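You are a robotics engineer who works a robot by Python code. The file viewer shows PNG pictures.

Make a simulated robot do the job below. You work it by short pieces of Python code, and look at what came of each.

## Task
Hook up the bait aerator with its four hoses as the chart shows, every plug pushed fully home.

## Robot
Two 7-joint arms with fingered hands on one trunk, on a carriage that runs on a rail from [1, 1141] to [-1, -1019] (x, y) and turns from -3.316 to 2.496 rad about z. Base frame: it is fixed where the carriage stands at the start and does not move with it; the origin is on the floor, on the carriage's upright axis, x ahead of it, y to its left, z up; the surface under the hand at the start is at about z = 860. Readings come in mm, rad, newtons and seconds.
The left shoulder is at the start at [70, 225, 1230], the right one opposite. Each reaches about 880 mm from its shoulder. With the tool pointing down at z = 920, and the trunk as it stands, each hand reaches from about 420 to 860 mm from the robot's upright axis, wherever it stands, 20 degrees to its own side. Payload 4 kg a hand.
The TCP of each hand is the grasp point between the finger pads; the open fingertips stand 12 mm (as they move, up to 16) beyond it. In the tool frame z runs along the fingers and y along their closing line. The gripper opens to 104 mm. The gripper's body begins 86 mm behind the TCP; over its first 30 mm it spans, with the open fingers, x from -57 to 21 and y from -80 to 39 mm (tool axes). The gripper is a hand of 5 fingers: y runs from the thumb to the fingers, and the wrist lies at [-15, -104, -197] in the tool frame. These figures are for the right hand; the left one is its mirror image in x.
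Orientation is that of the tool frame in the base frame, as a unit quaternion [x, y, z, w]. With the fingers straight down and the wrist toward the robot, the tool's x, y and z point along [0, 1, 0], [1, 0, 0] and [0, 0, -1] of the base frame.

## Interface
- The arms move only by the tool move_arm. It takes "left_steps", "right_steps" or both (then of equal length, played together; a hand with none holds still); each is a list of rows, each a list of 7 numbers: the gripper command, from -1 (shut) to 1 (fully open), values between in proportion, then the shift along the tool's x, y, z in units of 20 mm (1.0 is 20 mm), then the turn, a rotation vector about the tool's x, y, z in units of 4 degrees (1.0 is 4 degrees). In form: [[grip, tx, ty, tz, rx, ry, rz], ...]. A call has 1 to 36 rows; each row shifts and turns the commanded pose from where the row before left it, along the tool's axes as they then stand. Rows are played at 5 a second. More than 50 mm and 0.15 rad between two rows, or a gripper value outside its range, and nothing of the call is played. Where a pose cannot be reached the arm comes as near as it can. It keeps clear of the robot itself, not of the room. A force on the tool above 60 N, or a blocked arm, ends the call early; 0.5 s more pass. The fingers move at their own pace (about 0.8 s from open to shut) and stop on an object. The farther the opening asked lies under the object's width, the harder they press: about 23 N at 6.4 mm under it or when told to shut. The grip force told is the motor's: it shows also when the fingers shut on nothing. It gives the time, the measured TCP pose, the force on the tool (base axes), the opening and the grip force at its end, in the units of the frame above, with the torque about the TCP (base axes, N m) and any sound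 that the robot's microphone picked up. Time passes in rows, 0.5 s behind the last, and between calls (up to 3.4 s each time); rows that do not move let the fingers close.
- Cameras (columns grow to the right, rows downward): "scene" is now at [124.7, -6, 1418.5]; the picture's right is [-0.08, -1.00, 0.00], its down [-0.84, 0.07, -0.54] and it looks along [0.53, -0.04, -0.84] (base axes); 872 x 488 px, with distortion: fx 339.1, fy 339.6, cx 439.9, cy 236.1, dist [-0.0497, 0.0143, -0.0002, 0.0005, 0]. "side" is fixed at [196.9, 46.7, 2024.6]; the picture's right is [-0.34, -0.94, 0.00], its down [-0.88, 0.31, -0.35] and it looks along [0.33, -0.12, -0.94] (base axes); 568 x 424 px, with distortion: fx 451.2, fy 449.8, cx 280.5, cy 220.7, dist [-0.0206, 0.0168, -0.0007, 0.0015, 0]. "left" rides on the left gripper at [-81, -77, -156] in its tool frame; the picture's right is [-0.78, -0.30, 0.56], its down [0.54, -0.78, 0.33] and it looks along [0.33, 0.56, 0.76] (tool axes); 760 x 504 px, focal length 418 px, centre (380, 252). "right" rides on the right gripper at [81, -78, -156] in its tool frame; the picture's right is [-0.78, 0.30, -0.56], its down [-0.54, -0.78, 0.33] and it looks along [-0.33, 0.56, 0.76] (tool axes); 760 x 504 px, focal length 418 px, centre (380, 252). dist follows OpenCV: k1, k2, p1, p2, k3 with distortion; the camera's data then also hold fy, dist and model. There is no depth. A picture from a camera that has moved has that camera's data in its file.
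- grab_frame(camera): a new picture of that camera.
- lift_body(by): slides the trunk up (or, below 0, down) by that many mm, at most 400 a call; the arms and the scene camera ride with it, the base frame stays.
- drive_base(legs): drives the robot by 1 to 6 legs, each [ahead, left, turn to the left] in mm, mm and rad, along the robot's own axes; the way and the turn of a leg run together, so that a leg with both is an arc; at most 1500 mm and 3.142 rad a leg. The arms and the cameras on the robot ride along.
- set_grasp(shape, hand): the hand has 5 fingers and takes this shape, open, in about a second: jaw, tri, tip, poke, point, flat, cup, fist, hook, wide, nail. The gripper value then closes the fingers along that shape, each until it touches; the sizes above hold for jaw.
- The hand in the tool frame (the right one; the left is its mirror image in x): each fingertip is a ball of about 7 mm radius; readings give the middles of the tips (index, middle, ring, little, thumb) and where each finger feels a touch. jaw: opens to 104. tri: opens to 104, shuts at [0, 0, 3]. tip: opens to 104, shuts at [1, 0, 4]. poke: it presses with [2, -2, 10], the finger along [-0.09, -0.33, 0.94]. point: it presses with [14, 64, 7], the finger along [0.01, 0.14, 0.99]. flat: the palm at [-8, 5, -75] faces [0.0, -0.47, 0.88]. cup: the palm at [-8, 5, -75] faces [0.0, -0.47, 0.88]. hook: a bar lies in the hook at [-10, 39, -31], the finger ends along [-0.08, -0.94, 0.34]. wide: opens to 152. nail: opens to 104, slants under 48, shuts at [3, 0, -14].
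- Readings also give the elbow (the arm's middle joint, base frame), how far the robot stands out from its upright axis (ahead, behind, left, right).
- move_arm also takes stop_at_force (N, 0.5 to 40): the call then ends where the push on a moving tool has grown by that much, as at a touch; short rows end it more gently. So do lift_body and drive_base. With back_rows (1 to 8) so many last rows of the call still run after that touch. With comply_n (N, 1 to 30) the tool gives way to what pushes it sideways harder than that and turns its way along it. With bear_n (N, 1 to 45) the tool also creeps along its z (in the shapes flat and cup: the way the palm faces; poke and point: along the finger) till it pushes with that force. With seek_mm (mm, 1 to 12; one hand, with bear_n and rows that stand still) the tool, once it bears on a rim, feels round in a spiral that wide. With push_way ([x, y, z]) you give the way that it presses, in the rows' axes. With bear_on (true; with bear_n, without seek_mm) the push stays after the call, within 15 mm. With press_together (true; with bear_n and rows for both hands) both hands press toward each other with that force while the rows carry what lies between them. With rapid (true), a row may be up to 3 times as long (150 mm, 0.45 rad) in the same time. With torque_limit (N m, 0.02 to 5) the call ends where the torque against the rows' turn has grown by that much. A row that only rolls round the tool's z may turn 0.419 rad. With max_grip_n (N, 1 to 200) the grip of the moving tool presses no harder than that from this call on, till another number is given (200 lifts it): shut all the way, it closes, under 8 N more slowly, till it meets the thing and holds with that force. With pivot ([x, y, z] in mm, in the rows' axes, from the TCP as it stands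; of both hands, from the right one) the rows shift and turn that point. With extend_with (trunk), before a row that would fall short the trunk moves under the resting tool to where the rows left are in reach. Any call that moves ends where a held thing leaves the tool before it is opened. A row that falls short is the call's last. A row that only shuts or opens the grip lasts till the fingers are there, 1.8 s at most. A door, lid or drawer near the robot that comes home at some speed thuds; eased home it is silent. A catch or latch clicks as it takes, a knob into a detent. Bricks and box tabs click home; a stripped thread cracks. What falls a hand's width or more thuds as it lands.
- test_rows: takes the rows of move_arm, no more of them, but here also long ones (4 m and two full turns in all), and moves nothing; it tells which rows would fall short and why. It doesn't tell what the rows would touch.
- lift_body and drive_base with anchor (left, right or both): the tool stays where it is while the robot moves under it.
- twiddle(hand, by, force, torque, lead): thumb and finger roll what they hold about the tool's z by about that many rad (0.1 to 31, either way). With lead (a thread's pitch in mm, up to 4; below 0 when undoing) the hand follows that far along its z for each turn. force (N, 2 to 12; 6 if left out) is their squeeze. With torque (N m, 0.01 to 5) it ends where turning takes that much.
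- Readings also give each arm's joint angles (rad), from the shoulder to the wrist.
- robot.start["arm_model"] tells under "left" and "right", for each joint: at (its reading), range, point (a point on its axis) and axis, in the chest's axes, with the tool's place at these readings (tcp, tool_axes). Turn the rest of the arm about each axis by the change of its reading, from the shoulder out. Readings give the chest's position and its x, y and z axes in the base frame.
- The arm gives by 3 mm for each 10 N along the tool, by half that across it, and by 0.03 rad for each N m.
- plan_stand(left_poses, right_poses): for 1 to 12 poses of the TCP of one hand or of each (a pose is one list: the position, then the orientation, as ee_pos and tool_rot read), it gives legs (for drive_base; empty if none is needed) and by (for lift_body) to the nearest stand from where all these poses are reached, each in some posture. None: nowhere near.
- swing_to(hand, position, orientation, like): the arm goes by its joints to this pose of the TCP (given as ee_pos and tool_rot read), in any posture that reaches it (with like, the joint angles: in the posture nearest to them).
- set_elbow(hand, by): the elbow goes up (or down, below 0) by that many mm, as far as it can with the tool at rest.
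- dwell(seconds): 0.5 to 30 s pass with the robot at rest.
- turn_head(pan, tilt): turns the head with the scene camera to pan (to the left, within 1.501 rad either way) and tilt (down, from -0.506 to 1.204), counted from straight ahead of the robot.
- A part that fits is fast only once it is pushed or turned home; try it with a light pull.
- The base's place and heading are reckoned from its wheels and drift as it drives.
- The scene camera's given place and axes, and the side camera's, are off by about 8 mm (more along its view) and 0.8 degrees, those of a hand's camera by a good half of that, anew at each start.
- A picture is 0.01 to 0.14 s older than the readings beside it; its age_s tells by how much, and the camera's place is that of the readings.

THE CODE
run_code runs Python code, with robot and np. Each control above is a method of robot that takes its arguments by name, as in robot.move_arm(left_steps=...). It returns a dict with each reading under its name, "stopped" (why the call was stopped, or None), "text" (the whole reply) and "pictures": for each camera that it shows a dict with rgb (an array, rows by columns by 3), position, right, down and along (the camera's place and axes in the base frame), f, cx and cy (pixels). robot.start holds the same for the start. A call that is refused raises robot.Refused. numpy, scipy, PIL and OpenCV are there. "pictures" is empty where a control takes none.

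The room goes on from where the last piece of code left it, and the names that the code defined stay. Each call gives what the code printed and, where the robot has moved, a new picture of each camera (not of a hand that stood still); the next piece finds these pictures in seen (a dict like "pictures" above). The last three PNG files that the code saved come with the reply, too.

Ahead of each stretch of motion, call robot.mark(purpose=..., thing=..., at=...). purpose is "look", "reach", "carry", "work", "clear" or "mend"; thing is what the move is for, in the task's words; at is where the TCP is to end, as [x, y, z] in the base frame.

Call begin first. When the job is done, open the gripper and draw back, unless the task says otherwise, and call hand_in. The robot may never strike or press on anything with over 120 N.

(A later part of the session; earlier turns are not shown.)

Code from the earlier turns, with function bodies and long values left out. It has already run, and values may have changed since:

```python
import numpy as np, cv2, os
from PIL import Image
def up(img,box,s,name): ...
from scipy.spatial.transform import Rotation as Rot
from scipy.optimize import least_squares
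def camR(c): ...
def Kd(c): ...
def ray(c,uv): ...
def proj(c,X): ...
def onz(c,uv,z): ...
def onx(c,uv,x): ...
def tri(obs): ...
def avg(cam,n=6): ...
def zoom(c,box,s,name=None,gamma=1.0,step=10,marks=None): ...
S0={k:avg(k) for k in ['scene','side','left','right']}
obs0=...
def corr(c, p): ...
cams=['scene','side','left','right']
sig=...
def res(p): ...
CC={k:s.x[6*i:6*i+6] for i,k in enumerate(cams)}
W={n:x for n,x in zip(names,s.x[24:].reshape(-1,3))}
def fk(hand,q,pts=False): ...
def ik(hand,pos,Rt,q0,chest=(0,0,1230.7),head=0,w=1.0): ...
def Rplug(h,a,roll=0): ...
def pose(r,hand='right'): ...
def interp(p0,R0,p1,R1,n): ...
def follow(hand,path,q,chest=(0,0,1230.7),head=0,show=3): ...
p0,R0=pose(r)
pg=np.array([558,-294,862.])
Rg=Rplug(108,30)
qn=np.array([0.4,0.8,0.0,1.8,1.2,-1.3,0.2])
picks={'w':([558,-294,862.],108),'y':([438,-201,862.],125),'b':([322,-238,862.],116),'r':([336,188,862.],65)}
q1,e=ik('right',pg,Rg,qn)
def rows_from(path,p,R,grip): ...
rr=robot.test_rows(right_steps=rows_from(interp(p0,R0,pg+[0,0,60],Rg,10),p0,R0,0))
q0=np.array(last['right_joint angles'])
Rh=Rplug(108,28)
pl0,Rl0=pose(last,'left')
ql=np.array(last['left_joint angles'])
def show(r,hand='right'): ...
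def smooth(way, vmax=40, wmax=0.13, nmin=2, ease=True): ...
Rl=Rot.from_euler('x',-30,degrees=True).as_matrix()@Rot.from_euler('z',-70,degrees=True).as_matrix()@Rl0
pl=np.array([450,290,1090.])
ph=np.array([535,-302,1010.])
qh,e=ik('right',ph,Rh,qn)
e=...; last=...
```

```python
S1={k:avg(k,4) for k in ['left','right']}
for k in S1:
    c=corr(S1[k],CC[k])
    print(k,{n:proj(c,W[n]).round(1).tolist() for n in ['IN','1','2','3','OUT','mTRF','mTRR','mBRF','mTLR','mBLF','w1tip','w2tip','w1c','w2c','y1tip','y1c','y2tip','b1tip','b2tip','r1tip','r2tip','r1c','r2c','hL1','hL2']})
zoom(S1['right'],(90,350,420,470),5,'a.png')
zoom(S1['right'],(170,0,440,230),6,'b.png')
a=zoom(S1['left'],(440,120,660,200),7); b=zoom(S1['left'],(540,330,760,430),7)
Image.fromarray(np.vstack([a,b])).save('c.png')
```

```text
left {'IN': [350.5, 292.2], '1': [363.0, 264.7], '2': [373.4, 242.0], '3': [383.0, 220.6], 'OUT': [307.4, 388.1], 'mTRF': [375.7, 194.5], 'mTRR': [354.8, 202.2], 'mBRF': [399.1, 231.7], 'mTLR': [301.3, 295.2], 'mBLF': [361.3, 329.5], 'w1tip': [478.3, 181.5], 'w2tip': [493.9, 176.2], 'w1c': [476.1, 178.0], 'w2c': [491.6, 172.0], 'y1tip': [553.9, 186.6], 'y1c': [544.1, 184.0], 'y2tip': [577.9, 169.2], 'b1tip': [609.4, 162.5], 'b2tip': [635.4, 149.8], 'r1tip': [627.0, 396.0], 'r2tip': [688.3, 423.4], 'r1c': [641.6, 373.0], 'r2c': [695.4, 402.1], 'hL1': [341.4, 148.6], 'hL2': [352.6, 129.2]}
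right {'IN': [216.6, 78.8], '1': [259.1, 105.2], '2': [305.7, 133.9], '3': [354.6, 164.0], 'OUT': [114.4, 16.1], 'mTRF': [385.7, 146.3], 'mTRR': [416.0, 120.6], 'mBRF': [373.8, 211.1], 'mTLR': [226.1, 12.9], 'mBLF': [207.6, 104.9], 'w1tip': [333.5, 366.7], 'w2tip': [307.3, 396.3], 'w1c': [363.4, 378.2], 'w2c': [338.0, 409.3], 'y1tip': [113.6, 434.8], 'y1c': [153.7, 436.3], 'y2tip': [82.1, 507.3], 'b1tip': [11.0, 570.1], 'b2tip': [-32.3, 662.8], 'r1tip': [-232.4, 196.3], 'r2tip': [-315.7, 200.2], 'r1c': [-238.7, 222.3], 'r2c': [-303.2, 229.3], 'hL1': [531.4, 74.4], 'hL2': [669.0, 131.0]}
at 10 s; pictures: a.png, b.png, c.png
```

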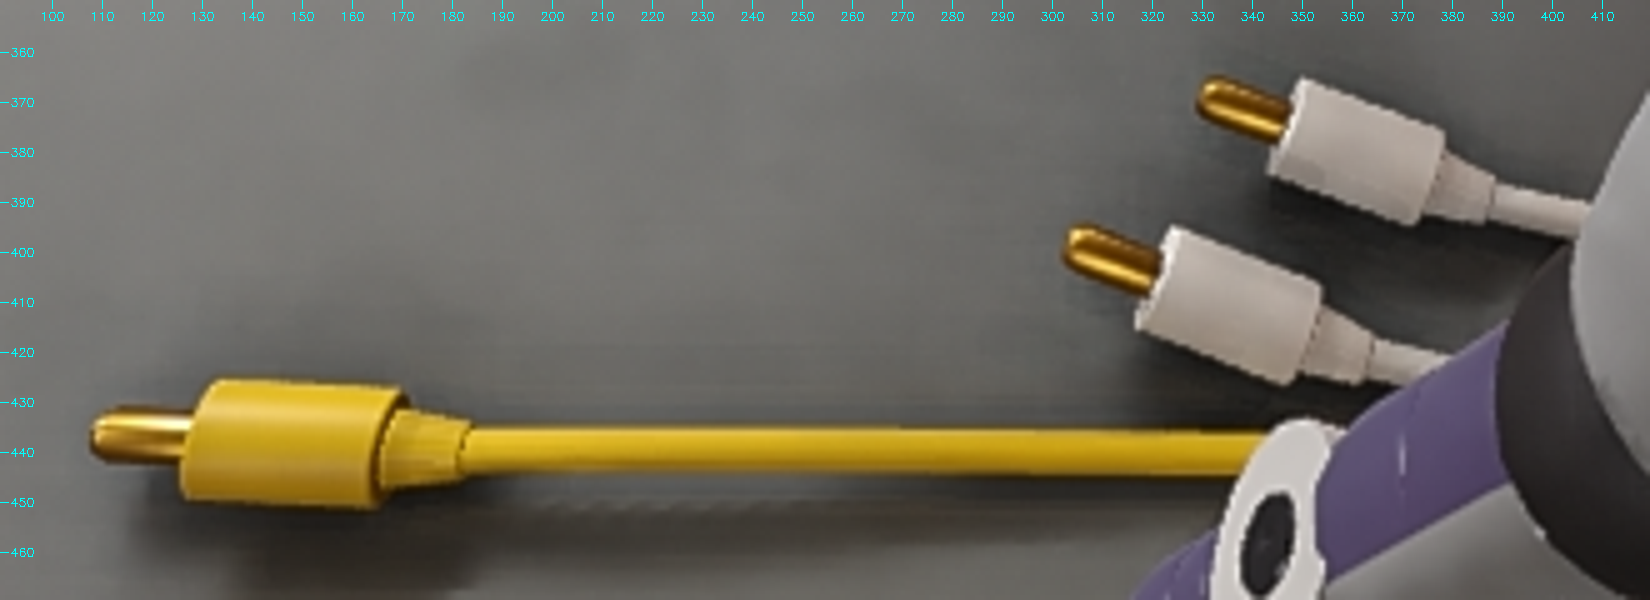

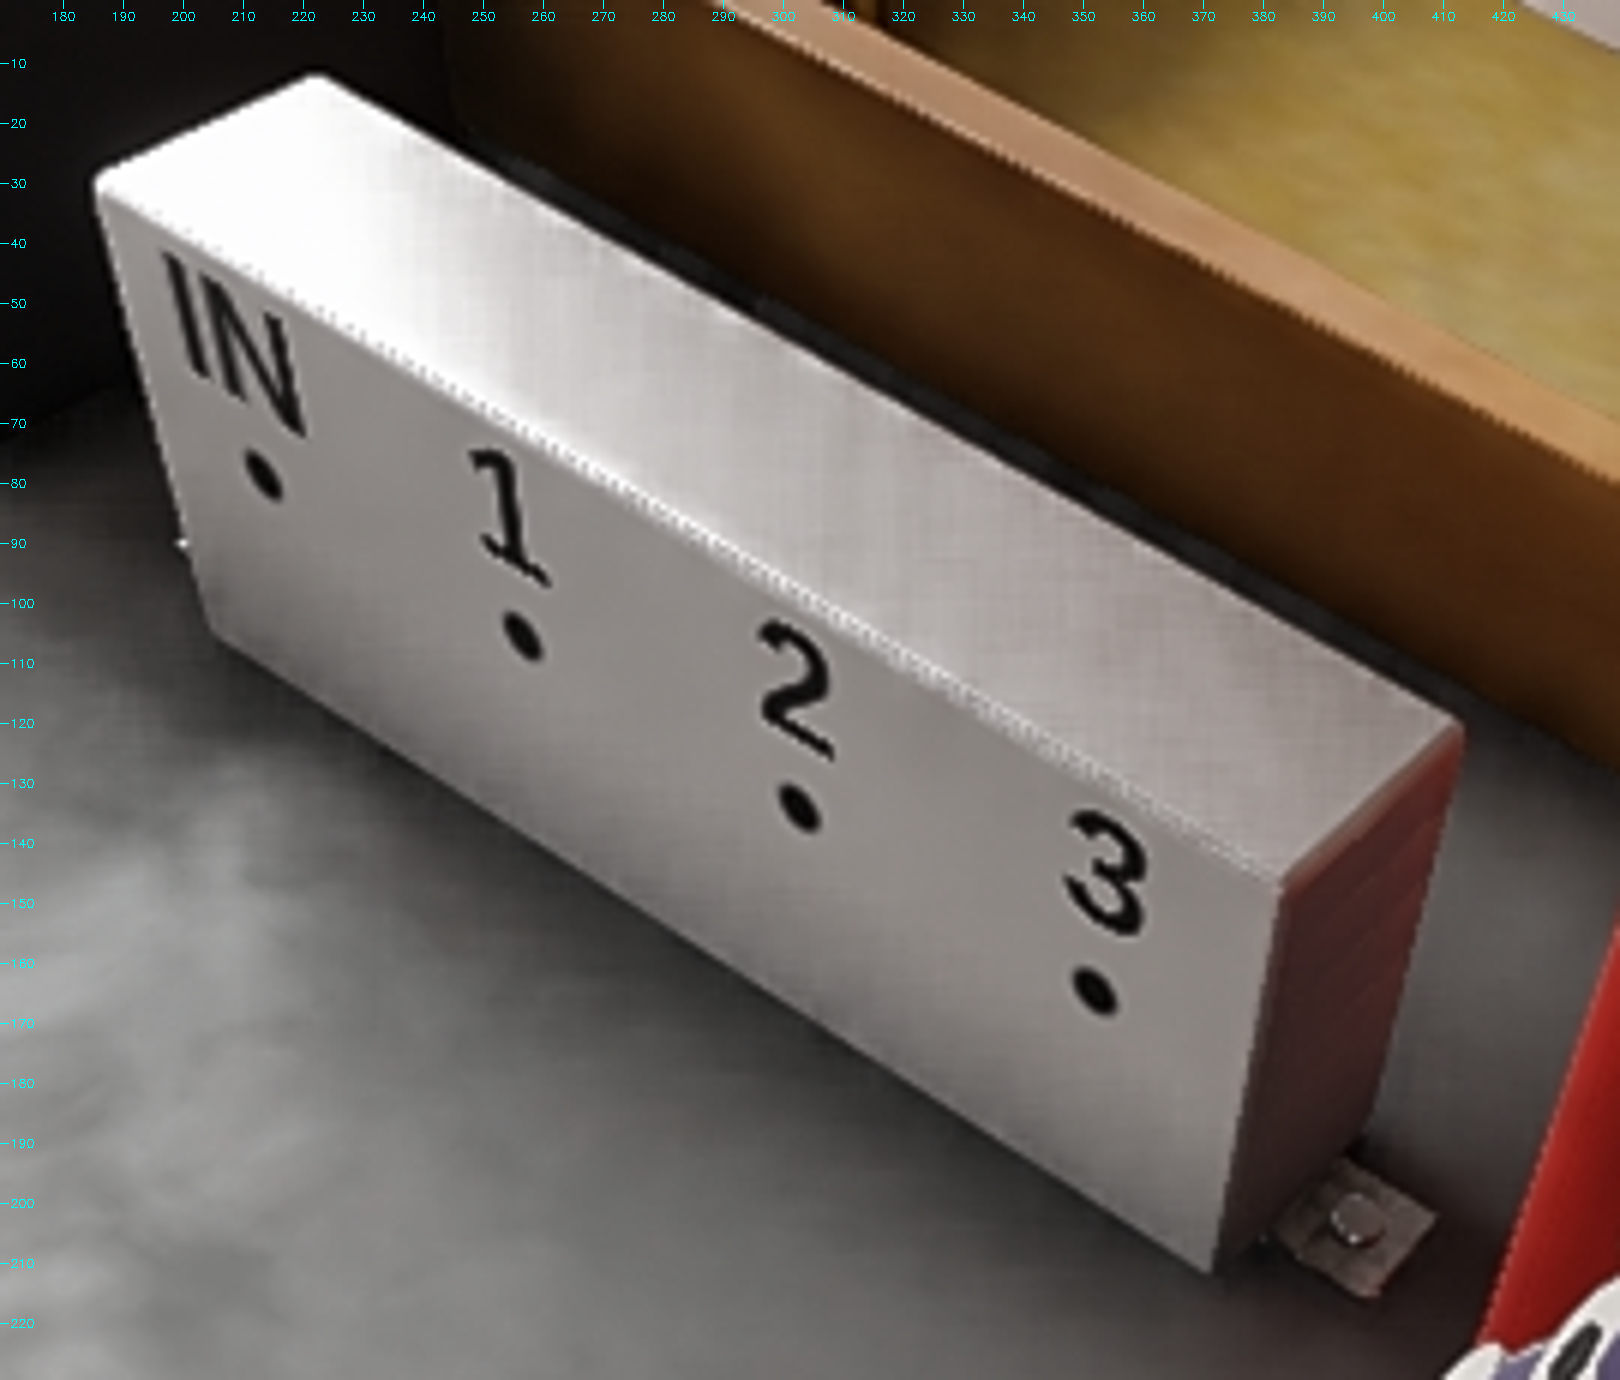

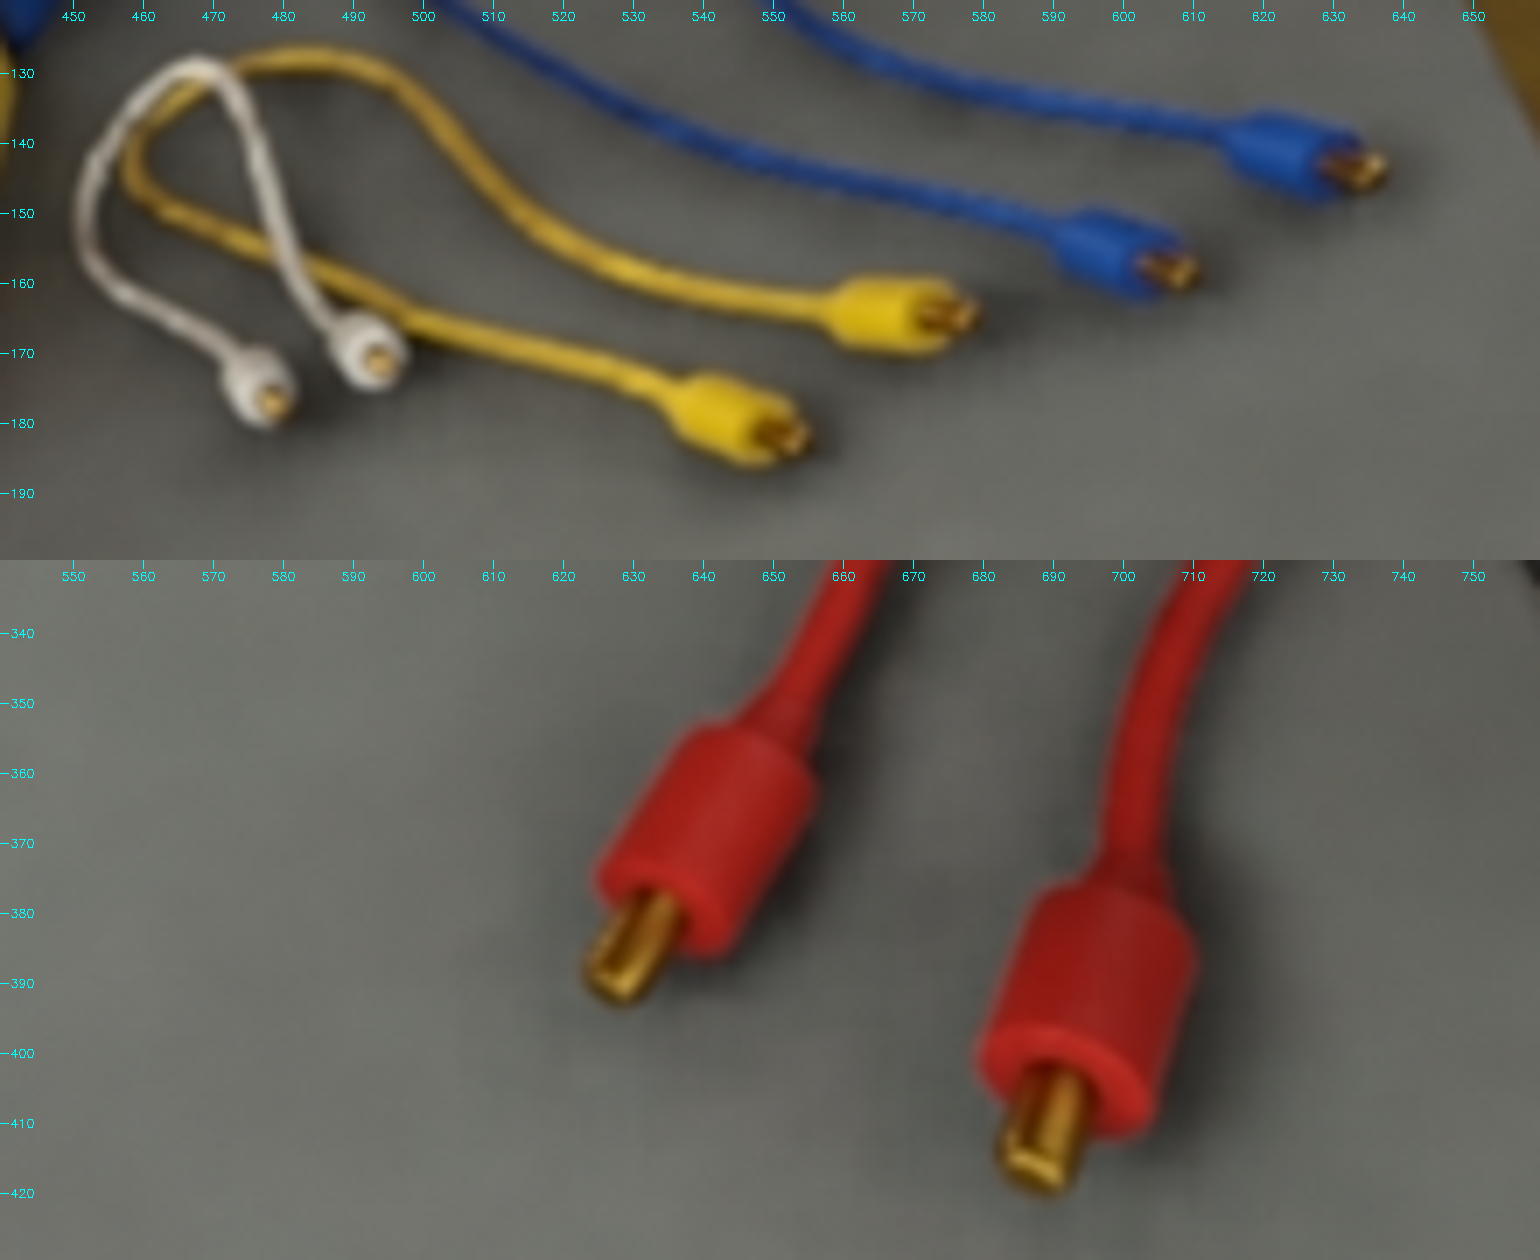

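```python
def blob(c,uv,r=6):
    img=c['rgb'].astype(float).mean(2); u,v=uv
    for it in range(3):
        x0,y0=int(round(u))-r,int(round(v))-r
        p=img[y0:y0+2*r+1,x0:x0+2*r+1]; Y,X=np.mgrid[y0:y0+2*r+1,x0:x0+2*r+1]
        m=(X-u)**2+(Y-v)**2<=r*r; ring=m&((X-u)**2+(Y-v)**2>=(r-1.5)**2)
        bg=np.median(p[ring]); lo=p[m].min()
        w=np.clip((bg-p)/(bg-lo)-0.25,0,0.5)*m
        u,v=(w*X).sum()/w.sum(),(w*Y).sum()/w.sum()
    return (round(float(u),2),round(float(v),2))
views=[]  # dict(cam,c,obs,stand)
for k in cams: views.append(dict(cam=k,c=S0[k],obs={n:o[k] for n,o in obs0.items() if k in o},stand=0))
o={n:blob(S1['right'],uv) for n,uv in {'IN':(213.4,78.7),'1':(256.6,105.5),'2':(302.7,134.2),'3':(351.8,164.7)}.items()}; print(o)
o.update(mTRF=(383.2,147.3),mTRR=(413.3,120.3),mBRF=(371.5,212),mTLR=(222.3,11.8),mBLF=(204.6,105),w1tip=(329.3,368.2),w2tip=(302.6,398.3),w1c=(360.8,380),w2c=(335.2,410.8),y1tip=(108.2,436.4),y1c=(147.6,438.4))
views.append(dict(cam='right',c=S1['right'],obs=o,stand=0))
o=dict(w1tip=(478.4,177.2),w2tip=(493.7,171.5),w1c=(476.3,174.6),w2c=(492.2,169.2),y1tip=(554.3,182),y1c=(544.2,179.3),y2tip=(578.4,164.5),y2c=(567.5,164.6),b1tip=(609.9,158.8),b1c=(600,156),b2tip=(636.4,144),b2c=(625,142),r1tip=(627,390.3),r1c=(640.3,369.5),r2tip=(687.7,416.3),r2c=(694.8,393.8))
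o['IN']=blob(S1['left'],(352,289),4); o['3']=blob(S1['left'],(384,217.5),3); print(o['IN'],o['3'])
views.append(dict(cam='left',c=S1['left'],obs=o,stand=0))
from scipy.sparse import lil_matrix
ST={0:np.zeros(3)}   # per stand odometry error dx,dy,dheading
STC={0:np.zeros(2)}
def stand_apply(c,s,p):
    R=Rot.from_euler('z',p[2]).as_matrix(); o=np.r_[STC[s],0]
    d=dict(c); d['position']=R@(np.array(c['position'])-o)+o+[p[0],p[1],0]
    for k in ['right','down','along']: d[k]=R@np.array(c[k])
    return d
def fproj(c,X):
    Xc=(np.atleast_2d(X)-c['position'])@camR(c).T; x=Xc[:,:2]/Xc[:,2:]
    if 'dist' in c:
        k1,k2,p1,p2,k3=c['dist']; r2=(x**2).sum(1,keepdims=True); a,b=x[:,:1],x[:,1:]
        x=x*(1+k1*r2+k2*r2**2)+np.c_[2*p1*a*b+p2*(r2+2*a*a),p1*(r2+2*b*b)+2*p2*a*b]
    return x*[c['f'],c.get('fy',c['f'])]+[c['cx'],c['cy']]
def BA(verbose=True):
    global W,CC
    cnt={}
    for v in views:
        for n in v['obs']: cnt[n]=cnt.get(n,0)+1
    nm=[n for n in cnt if cnt[n]>=2]; ix={n:i for i,n in enumerate(nm)}
    for n in nm:
        if n not in W: W[n]=tri([(corr(v['c'],CC[v['cam']]),v['obs'][n]) for v in views if n in v['obs']])[0]
    sts=sorted(ST); nv=len(views)
    x0=np.r_[np.concatenate([CC[k] for k in cams]),np.concatenate([ST[s] for s in sts]),np.concatenate([v.get('d',np.zeros(6)) for v in views]),np.concatenate([W[n] for n in nm])]
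    a=24;b=a+3*len(sts);cI=b+6*nv
    vs=np.array([.4,.4,.4,.0012,.0012,.0012])
    def camof(p,j):
        v=views[j]; i=cams.index(v['cam']); c=corr(v['c'],p[6*i:6*i+6]+p[b+6*j:b+6*j+6])
        if v['cam']!='side': si=sts.index(v['stand']); c=stand_apply(c,v['stand'],p[a+3*si:a+3*si+3])
        return c
    def f(p):
        X=p[cI:].reshape(-1,3); r=[]
        for j,v in enumerate(views):
            ns=[n for n in v['obs'] if n in ix]
            sg=np.array([0.25 if n in ('IN','1','2','3','OUT','LEE','SHI','CHU') else 0.6 for n in ns])[:,None]
            r.append(((fproj(camof(p,j),X[[ix[n] for n in ns]])-np.array([v['obs'][n] for n in ns]))/sg).ravel())
            r.append(p[b+6*j:b+6*j+6]/vs)
        for i,k in enumerate(cams): r.append(p[6*i:6*i+6]/sig[k])
        for i,s_ in enumerate(sts): r.append(p[a+3*i:a+3*i+3]/([.01,.01,1e-5] if s_==0 else [3,8,.008]))
        zs=np.array([X[ix[n],2] for n in ('IN','1','2','3','OUT')]); r.append((zs-zs.mean())/0.1)
        H=np.array([X[ix[n]] for n in ('IN','1','2','3')]); r.append(np.diff(H,2,axis=0).ravel()/0.1)
        zs=np.array([X[ix[n],2] for n in ('LEE','SHI','CHU')]); r.append((zs-zs.mean())/0.2)
        return np.concatenate(r)
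    s=least_squares(f,x0,x_scale='jac',loss='soft_l1',max_nfev=30); p=s.x
    CC={k:p[6*i:6*i+6] for i,k in enumerate(cams)}
    for i,s_ in enumerate(sts): ST[s_]=p[a+3*i:a+3*i+3]
    for j,v in enumerate(views): v['d']=p[b+6*j:b+6*j+6]; v['cc']=camof(p,j)
    for n in nm: W[n]=p[cI+3*ix[n]:cI+3*ix[n]+3]
    if verbose:
        for k in cams: print(k,CC[k][:3],np.degrees(CC[k][3:]))
        print('stands',{s_:(ST[s_]*[1,1,57.3]).round(2).tolist() for s_ in sts})
        for v in views:
            e=[np.linalg.norm(fproj(v['cc'],W[n])[0]-uv) for n,uv in v['obs'].items() if n in ix]
            print(v['cam'],'rms %.2f max %.2f'%(np.sqrt(np.mean(np.square(e))),max(e)),v['d'][:3],np.degrees(v['d'][3:]))
BA()
for n in W: print(n,W[n])
for p in ['w1','w2','y1','y2','b1','b2','r1','r2']:
    d=W[p+'tip']-W[p+'c']; print(p,np.linalg.norm(d).round(1),np.degrees(np.arctan2(d[1],d[0])).round(1),np.degrees(np.arcsin(d[2]/np.linalg.norm(d))).round(1))
c=views[4]['cc']
for nm_,a_,b_,z in [('dia',(360.5,369.5),(354,387.7),W['w1c'][2]),('len',(346.5,375),(375.5,385),W['w1c'][2]),('pin',(338,365.8),(335,374.3),W['w1c'][2]),('ydia',(148,425.8),(148,450.6),W['y1c'][2]),('hose',(250,435.5),(250,444.2),W['y1c'][2]-3)]:
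    print(nm_,np.linalg.norm(onz(c,a_,z)-onz(c,b_,z)))
```

```text
{'IN': (213.45, 78.83), '1': (256.59, 105.6), '2': (302.72, 134.24), '3': (351.99, 164.77)}
(352.34, 287.49) (384.07, 216.68)
scene [-1.53  5.   10.34] [-0.38 -0.15 -0.79]
side [ 1.51 -0.38  3.87] [ 0.05 -0.34  0.19]
left [ 1.9   0.05 -4.09] [-0.32  0.07  0.14]
right [ 1.2  -2.65 -1.32] [-0.04  0.01 -0.2 ]
stands {0: [-0.0, 0.0, 0.0]}
scene rms 0.28 max 0.70 [-0.01  0.02  0.02] [-0.01 -0.   -0.01]
side rms 0.38 max 0.85 [ 0.01 -0.    0.01] [ 0.   -0.01  0.  ]
left rms 0.24 max 0.45 [ 0.04 -0.   -0.09] [0.01 0.01 0.01]
right rms 0.30 max 0.87 [-0.05  0.07 -0.2 ] [-0.01 -0.03 -0.01]
right rms 0.17 max 0.39 [ 0.07 -0.1   0.19] [ 0.01  0.03 -0.  ]
left rms 0.33 max 0.84 [-0.01  0.01  0.06] [-0.03 -0.01 -0.01]
IN [699.78  10.11 903.2 ]
1 [699.9  -50.24 903.19]
2 [ 700.01 -110.58  903.19]
3 [ 700.12 -170.92  903.19]
OUT [699.17 170.2  903.19]
LEE [ 684.82 -333.92  902.46]
SHI [ 675.52 -527.92  902.5 ]
CHU [ 668.06 -716.08  902.48]
mTRF [ 702.   -199.35  942.19]
mTRR [ 748.14 -200.23  943.03]
mBRF [ 700.97 -199.74  855.04]
mBLF [700.4   38.71 854.61]
mTLR [749.44  39.98 942.38]
w1tip [ 546.67 -269.9   867.53]
w2tip [ 517.33 -268.64  868.55]
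y1tip [ 421.   -181.22  863.06]
y2tip [ 384.75 -203.13  866.99]
b1tip [ 343.82 -197.98  863.42]
b2tip [ 307.82 -215.38  863.66]
r1tip [377.54 180.84 864.27]
r2tip [342.06 208.44 869.43]
w1c [ 555.56 -293.92  862.35]
w2c [ 525.58 -292.6   863.21]
y1c [ 435.2  -201.67  861.25]
y2c [ 400.36 -222.91  861.86]
b1c [ 355.52 -220.41  860.72]
b2c [ 319.4  -237.73  860.35]
r1c [365.08 159.07 860.25]
r2c [333.37 185.43 861.44]
hL1 [ 758.05 -275.6  1021.79]
hL2 [ 770.26 -374.89 1022.12]
hS1 [ 751.83 -473.08 1021.52]
hS2 [ 757.59 -571.56 1022.61]
tabFL [279.5  265.41 841.04]
w1 26.1 110.3 11.4
w2 25.9 109.0 11.9
y1 25.0 124.8 4.2
y2 25.7 128.3 11.5
b1 25.4 117.6 6.1
b2 25.4 117.4 7.5
r1 25.4 60.2 9.1
r2 25.9 69.3 18.0
dia 15.039737542506778
len 23.828655218019733
pin 7.058926337523548
ydia 16.24858171986767
hose 5.751140896368555
at 10 s; pictures: none, as the robot has not moved
```

```python
PINCH=np.array([0.7,0,3.5])
cur=0
def w2r(X,s=None):
    # true (world) point -> robot's reckoned frame at stand s
    s=cur if s is None else s; p=ST[s]; o=np.r_[STC[s],0]
    return Rot.from_euler('z',-p[2]).apply(np.array(X,float)-o-[p[0],p[1],0])+o
def r2w(X,s=None):
    s=cur if s is None else s; p=ST[s]; o=np.r_[STC[s],0]
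    return Rot.from_euler('z',p[2]).apply(np.array(X,float)-o)+o+[p[0],p[1],0]
def gw(w): return -1+2*w/104
G={'right':1.0,'left':1.0}
def go(way,grip=None,hand='right',vmax=40,wmax=0.13,nmin=2,hold=0,gspan=(0,1),test=False,ease=True,**kw):
    global last
    p,R=pose(last,hand); path=smooth([(p,R)]+[(np.array(a,float),b) for a,b in way],vmax,wmax,nmin,ease)
    n=len(path); g0=G[hand]; g1=g0 if grip is None else grip
    gs=g0+(g1-g0)*np.clip((np.arange(1,n+1)/n-gspan[0])/(gspan[1]-gspan[0]),0,1)
    rows=rows_from(path,p,R,gs)+[[g1,0,0,0,0,0,0]]*hold
    t=robot.test_rows(**{hand+'_steps':rows})
    if test or 'every row is in reach' not in t['text']:
        print(len(rows),'rows:',t['text']); return None
    last=robot.move_arm(**{hand+'_steps':rows},**kw); G[hand]=g1; show(last,hand)
    p,R=pose(last,hand); print('   err',(p-way[-1][0]).round(1),np.degrees(Rot.from_matrix(R@way[-1][1].T).as_rotvec()).round(2))
    return last
def grasp_pose(c,h,a,back=1.5,side=0,pitch=0):
    R=Rplug(h,a); hh,pp=np.radians([h,pitch]); d=np.array([np.cos(hh)*np.cos(pp),np.sin(hh)*np.cos(pp),np.sin(pp)])
    return np.array(c)-back*d+side*R[:,1]-R@PINCH,R
pg,Rg=grasp_pose(W['w1c'],110,37,side=1.0,pitch=11)
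robot.mark(purpose='reach',thing='white hose plug',at=pg.tolist())
go([(pg+[0,0,28],Rg)],grip=gw(23),vmax=30,gspan=(0,0.7))
print(last['right_fingertips'])
```

```text
t 11.3 stopped None | pos [ 560.1 -296.8  892.8] | F [0.4, -0.3, 0.6] T [0.0, 0.02, -0.01] | w 25.5 gf 10.5 | q [0.396, 0.712, -0.15, 1.41, 1.48, -1.279, -0.168] elb [187.9, -445.1, 997.3] base [-1.3, -1.6, -0.001] chest [-1.2, 1.7, 1230.6]
   >> right joints allow a turn about the tool's z of: [2.967, -1.222]
   err [2.2 0.7 0.4] [-0.05 -0.14  0.14]
[[0.4, 15.8, 2.3], [-9.1, -4.0, -48.3], [-25.1, -7.0, -56.3], [-36.6, -9.1, -61.9], [-0.1, -18.2, 2.1]]
at 11 s; pictures: scene, right, side
```

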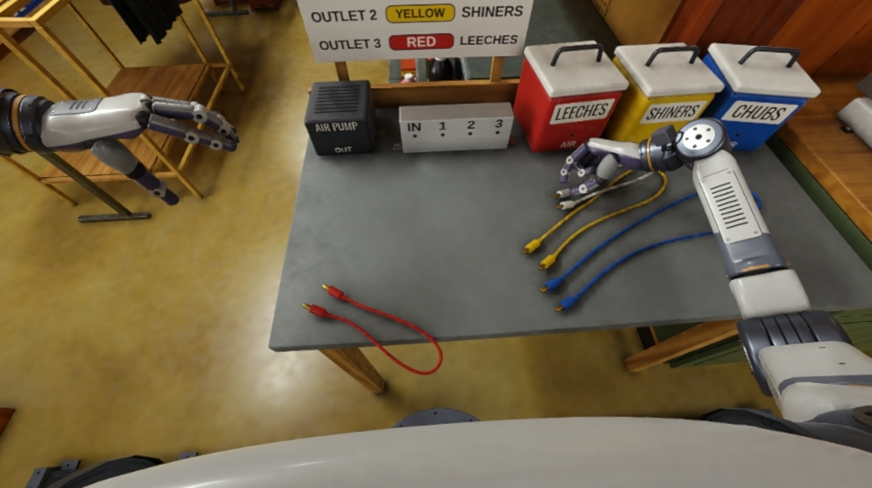

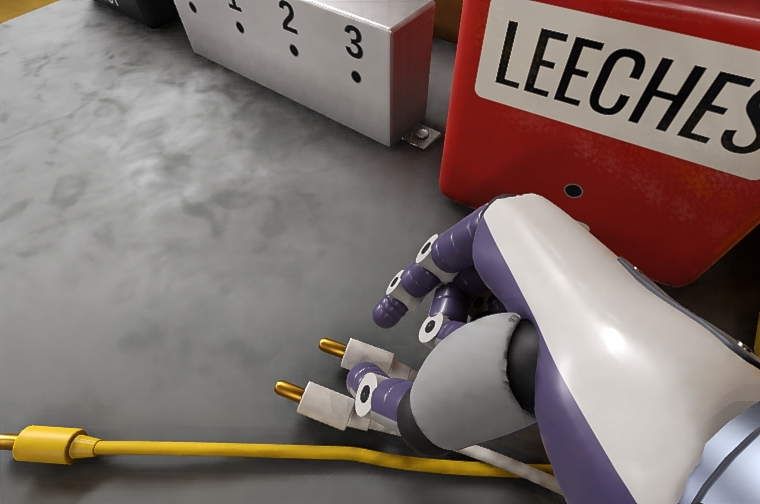

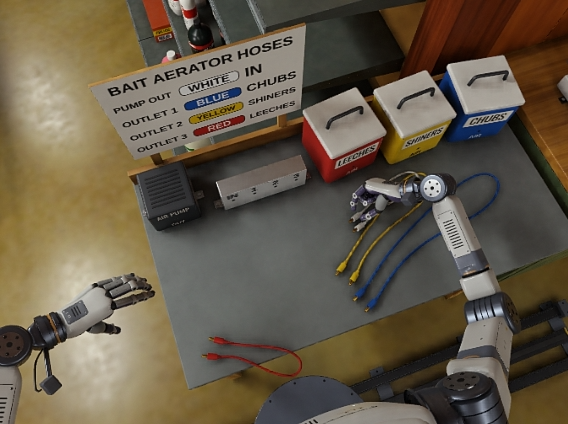

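```python
c2=avg('right',4); cc=corr(c2,CC['right'])
p,R=pose(last)
tips=np.array(last['right_fingertips'])[[0,4]]@R.T+p
mk=fproj(cc,np.vstack([tips,[W[n] for n in ['w1tip','w2tip','w1c','w2c','y1c']]])); print(mk)
print({n:fproj(cc,W[n])[0].round(1).tolist() for n in ['IN','1','2','3','LEE','mBRF','mTRF']})
zoom(c2,(260,270,460,450),7,'a.png',marks=mk)
zoom(c2,(170,0,620,220),3,'b.png',step=20)
```

```text
[[383.43 302.71]
 [361.58 369.25]
 [320.56 342.84]
 [277.17 386.25]
 [368.43 360.5 ]
 [327.23 406.35]
 [ 51.66 445.29]]
{'IN': [193.7, 8.5], '1': [240.8, 28.5], '2': [294.6, 51.3], '3': [356.7, 77.7], 'LEE': [572.3, 191.4], 'mBRF': [390.5, 147.5], 'mTRF': [391.0, 31.7]}
at 11 s; pictures: a.png, b.png
```

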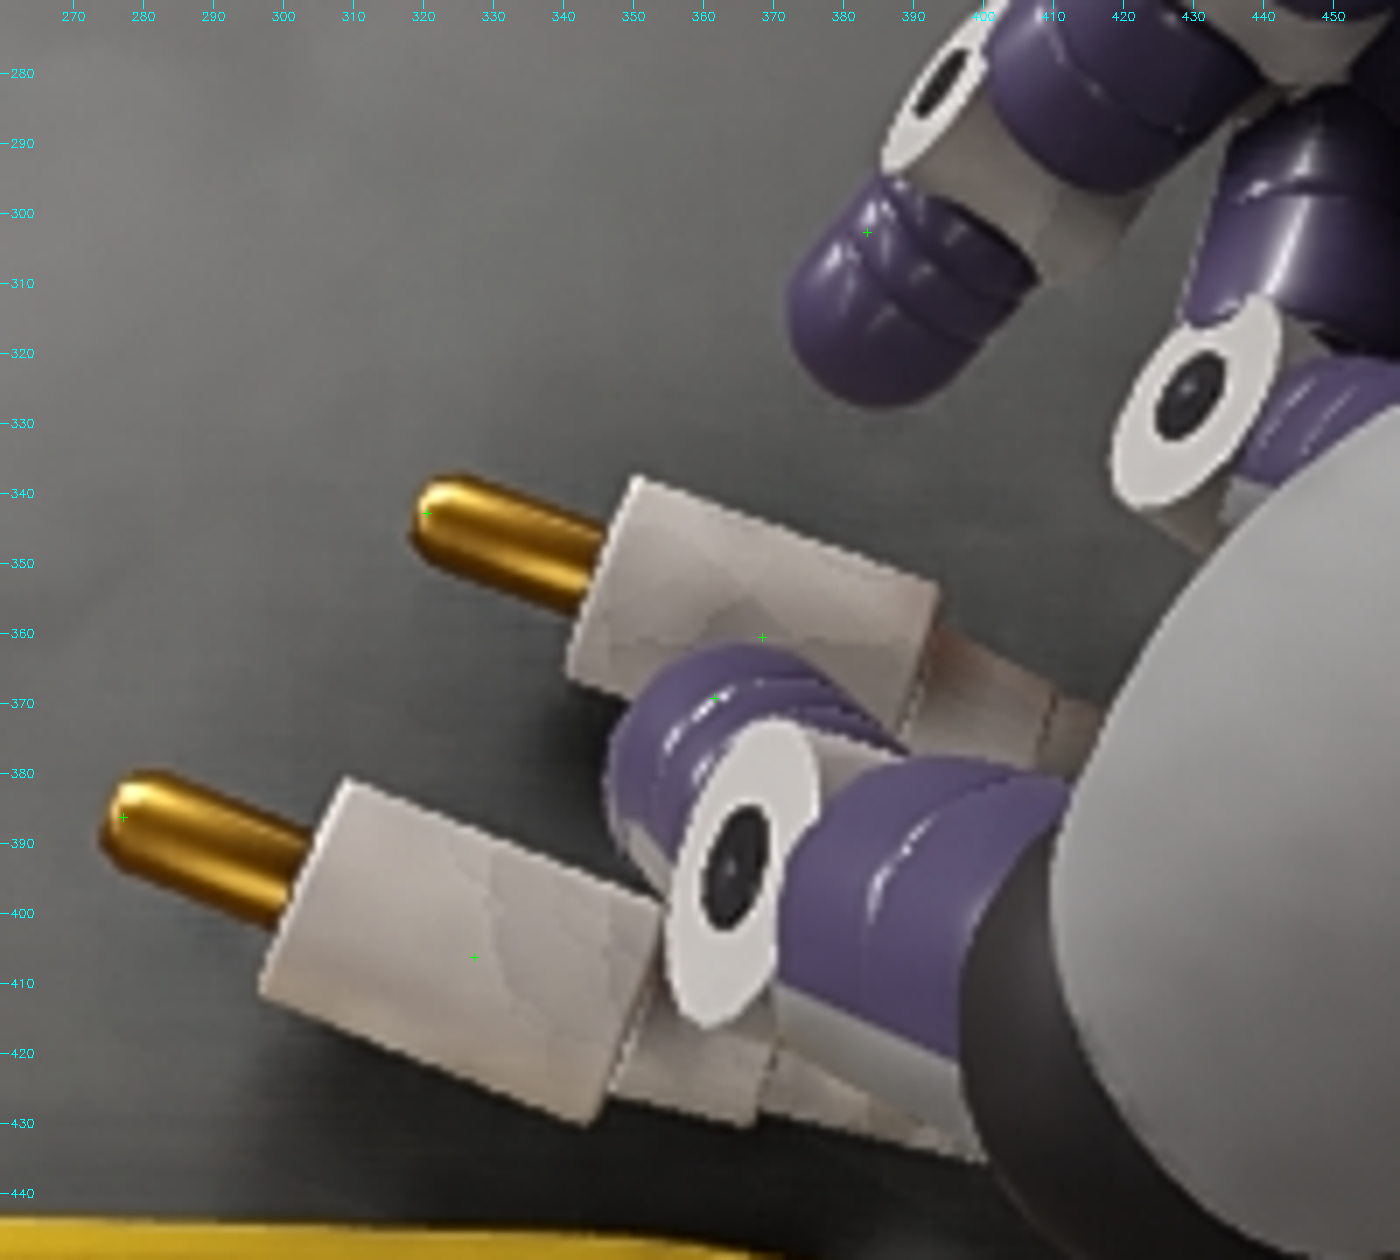

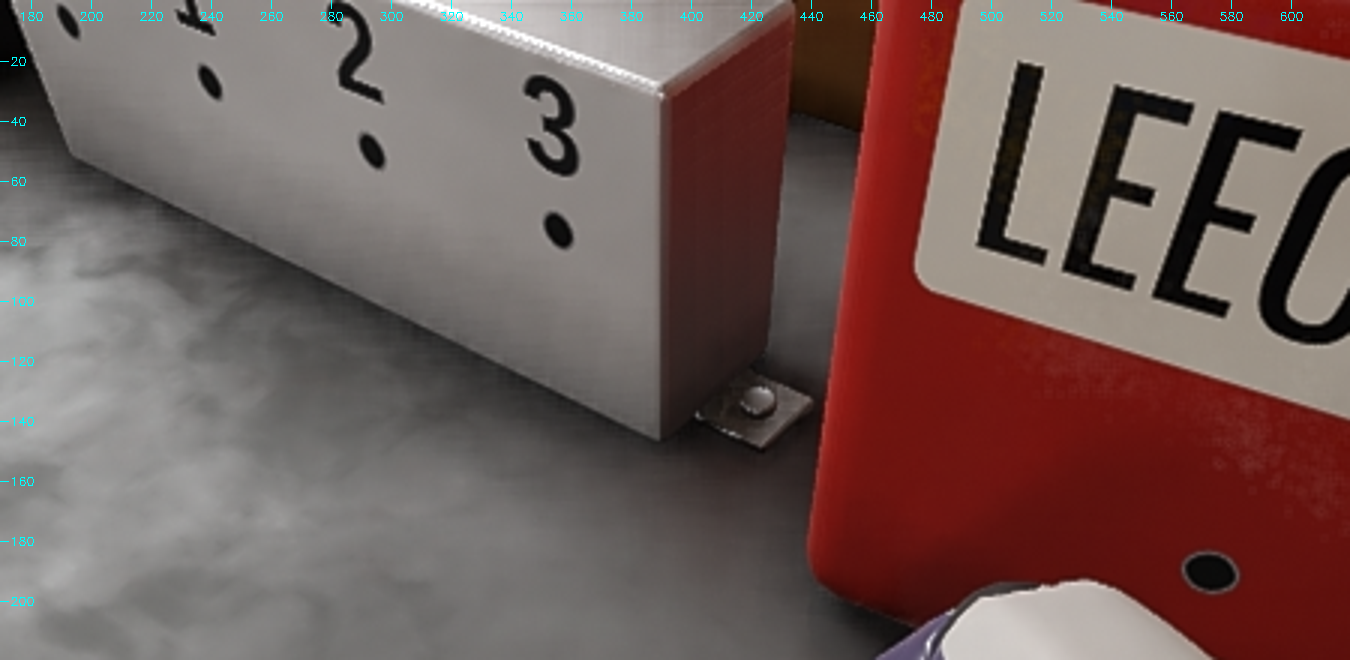

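```python
rr=robot.grab_frame(camera='right'); print(rr['text'])
def toolcam(c,p,R):
    d=dict(c); d['position']=R.T@(np.array(c['position'])-p)
    for k in ['right','down','along']: d[k]=R.T@np.array(c[k])
    return d
pr,Rr=pose(robot.start)
TC=toolcam(S0['right'],pr,Rr); print({k:TC[k] for k in ['position','right','down','along']})
TC2=toolcam(c2,*pose(last)); print({k:TC2[k] for k in ['position','right','down','along']})
def circ(c,X,r,n=24):
    v=X-c['position']; v/=np.linalg.norm(v); a=np.cross(v,[0.3,0.1,1]); a/=np.linalg.norm(a); b=np.cross(v,a)
    t=np.linspace(0,2*np.pi,n,endpoint=False)[:,None]; return fproj(c,X+r*(np.cos(t)*a+np.sin(t)*b))
tcc=corr(TC,CC['right'])
a=zoom(S1['right'],(380,210,460,290),8,marks=circ(tcc,np.array([0.5,57.8,3.4]),7))
b=zoom(S1['right'],(300,424,380,504),8,marks=circ(tcc,np.array([0.6,-58.3,2.2]),7))
Image.fromarray(np.hstack([a,b])).save('a.png')
```

```text
taken
{'position': array([  81.1,  -76.7, -154.1]), 'right': array([-0.78,  0.3 , -0.56]), 'down': array([-0.54, -0.78,  0.33]), 'along': array([-0.33,  0.56,  0.76])}
{'position': array([  80.73,  -78.41, -155.04]), 'right': array([-0.78,  0.3 , -0.56]), 'down': array([-0.53, -0.78,  0.33]), 'along': array([-0.33,  0.55,  0.76])}
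at 11 s; pictures: a.png
```

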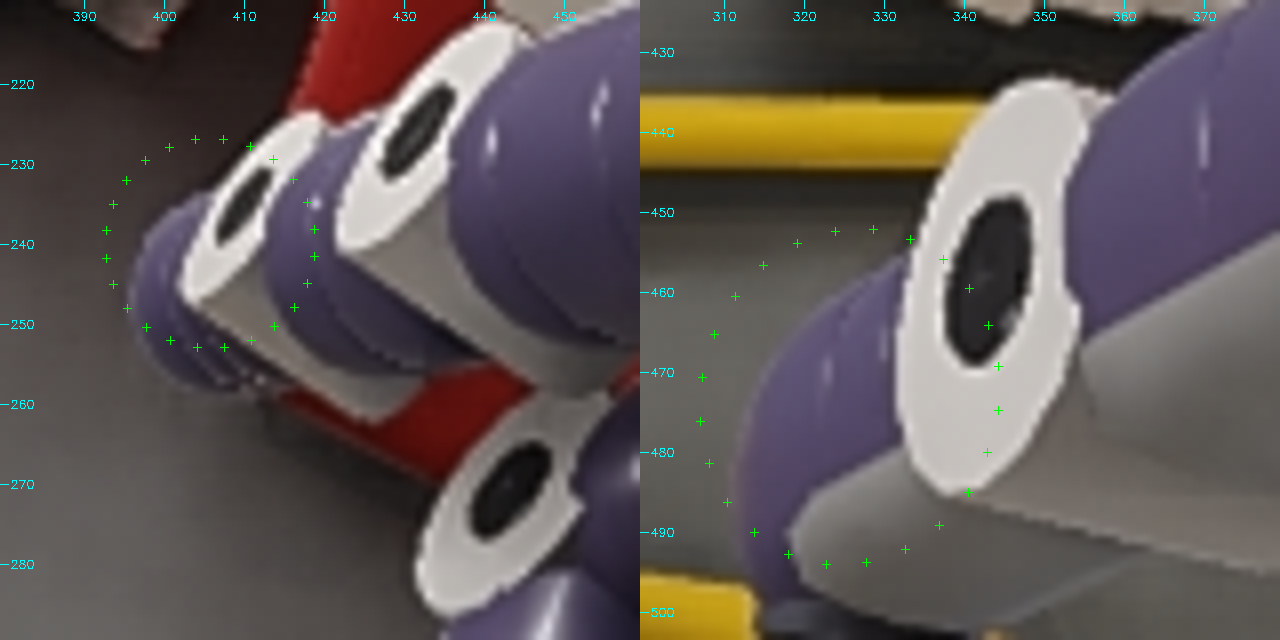

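```python
last=robot.dwell(seconds=0.5); show(last); print(last['right_fingertips'])
c2=avg('right',3)
np.set_printoptions(precision=4)
for nm_,c,r_,h in [('r0',S0['right'],robot.start,'right'),('r2',c2,last,'right'),('l0',S0['left'],robot.start,'left'),('l1',S1['left'],last,'left')]:
    T=toolcam(c,*pose(r_,h)); print(nm_,T['position'],T['right'],T['down'],T['along'])
np.set_printoptions(precision=2)
print(last['right_tool_rot'],last['left_ee_pos'],last['left_fingertips'])
s1=avg('scene',4); cs=corr(s1,CC['scene']); pl_,Rl_=pose(last,'left'); p,R=pose(last)
lt=np.array(last['left_fingertips'])@Rl_.T+pl_; rt=np.array(last['right_fingertips'])@R.T+p
a=zoom(s1,(140,100,260,220),7,marks=np.vstack([circ(cs,x,7,12) for x in lt]))
tl=corr(toolcam(S1['left'],pl_,Rl_),CC['left'])
b=zoom(S1['left'],(320,190,440,310),7,marks=np.vstack([circ(tl,np.array(x),7,12) for x in last['left_fingertips']]))
Image.fromarray(np.hstack([a,b])).save('a.png')
cc=corr(c2,CC['right'])
zoom(c2,(330,280,420,410),8,'b.png',marks=np.vstack([circ(cc,x,7,16) for x in rt[[0,4]]]))
```

```text
t 11.8 stopped None | pos [ 560.1 -297.   892.9] | F [-0.6, -0.2, 0.1] T [-0.03, 0.0, 0.0] | w 20.9 gf 0.0 | q [0.394, 0.712, -0.15, 1.412, 1.478, -1.279, -0.166] elb [187.9, -445.1, 997.3] base [-1.3, -1.6, -0.001] chest [-1.1, 1.7, 1230.5]
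   >> left_mean force: [-0.1, -0.27, -0.03]
   >> right_mean force: [-0.19, 0.17, 0.27]
[[1.6, 18.1, 3.2], [-8.3, -3.7, -47.0], [-25.1, -7.0, -56.3], [-37.2, -9.2, -62.0], [0.3, -19.2, 3.8]]
r0 [  81.1  -76.7 -154.1] [-0.7765  0.2969 -0.5559] [-0.535  -0.7766  0.3325] [-0.333   0.5556  0.7619]
r2 [  80.8652  -78.5869 -154.9934] [-0.7775  0.2946 -0.5558] [-0.533  -0.7776  0.3334] [-0.3339  0.5554  0.7616]
l0 [ -79.3123  -76.0315 -155.1807] [-0.7768 -0.2943  0.5567] [ 0.5335 -0.7774  0.3334] [0.3346 0.5559 0.7608]
l1 [ -79.6314  -78.0848 -156.7815] [-0.776  -0.2957  0.5572] [ 0.5346 -0.7772  0.3318] [0.3349 0.5554 0.7612]
[0.543, 0.778, 0.181, -0.259] [451.4, 290.2, 1089.3] [[-6.3, 58.6, 3.2], [11.1, 59.0, 4.4], [28.0, 60.8, -0.1], [42.4, 57.8, -19.1], [-0.5, -59.1, 1.6]]
at 12 s; pictures: scene, right, side, a.png, b.png
```

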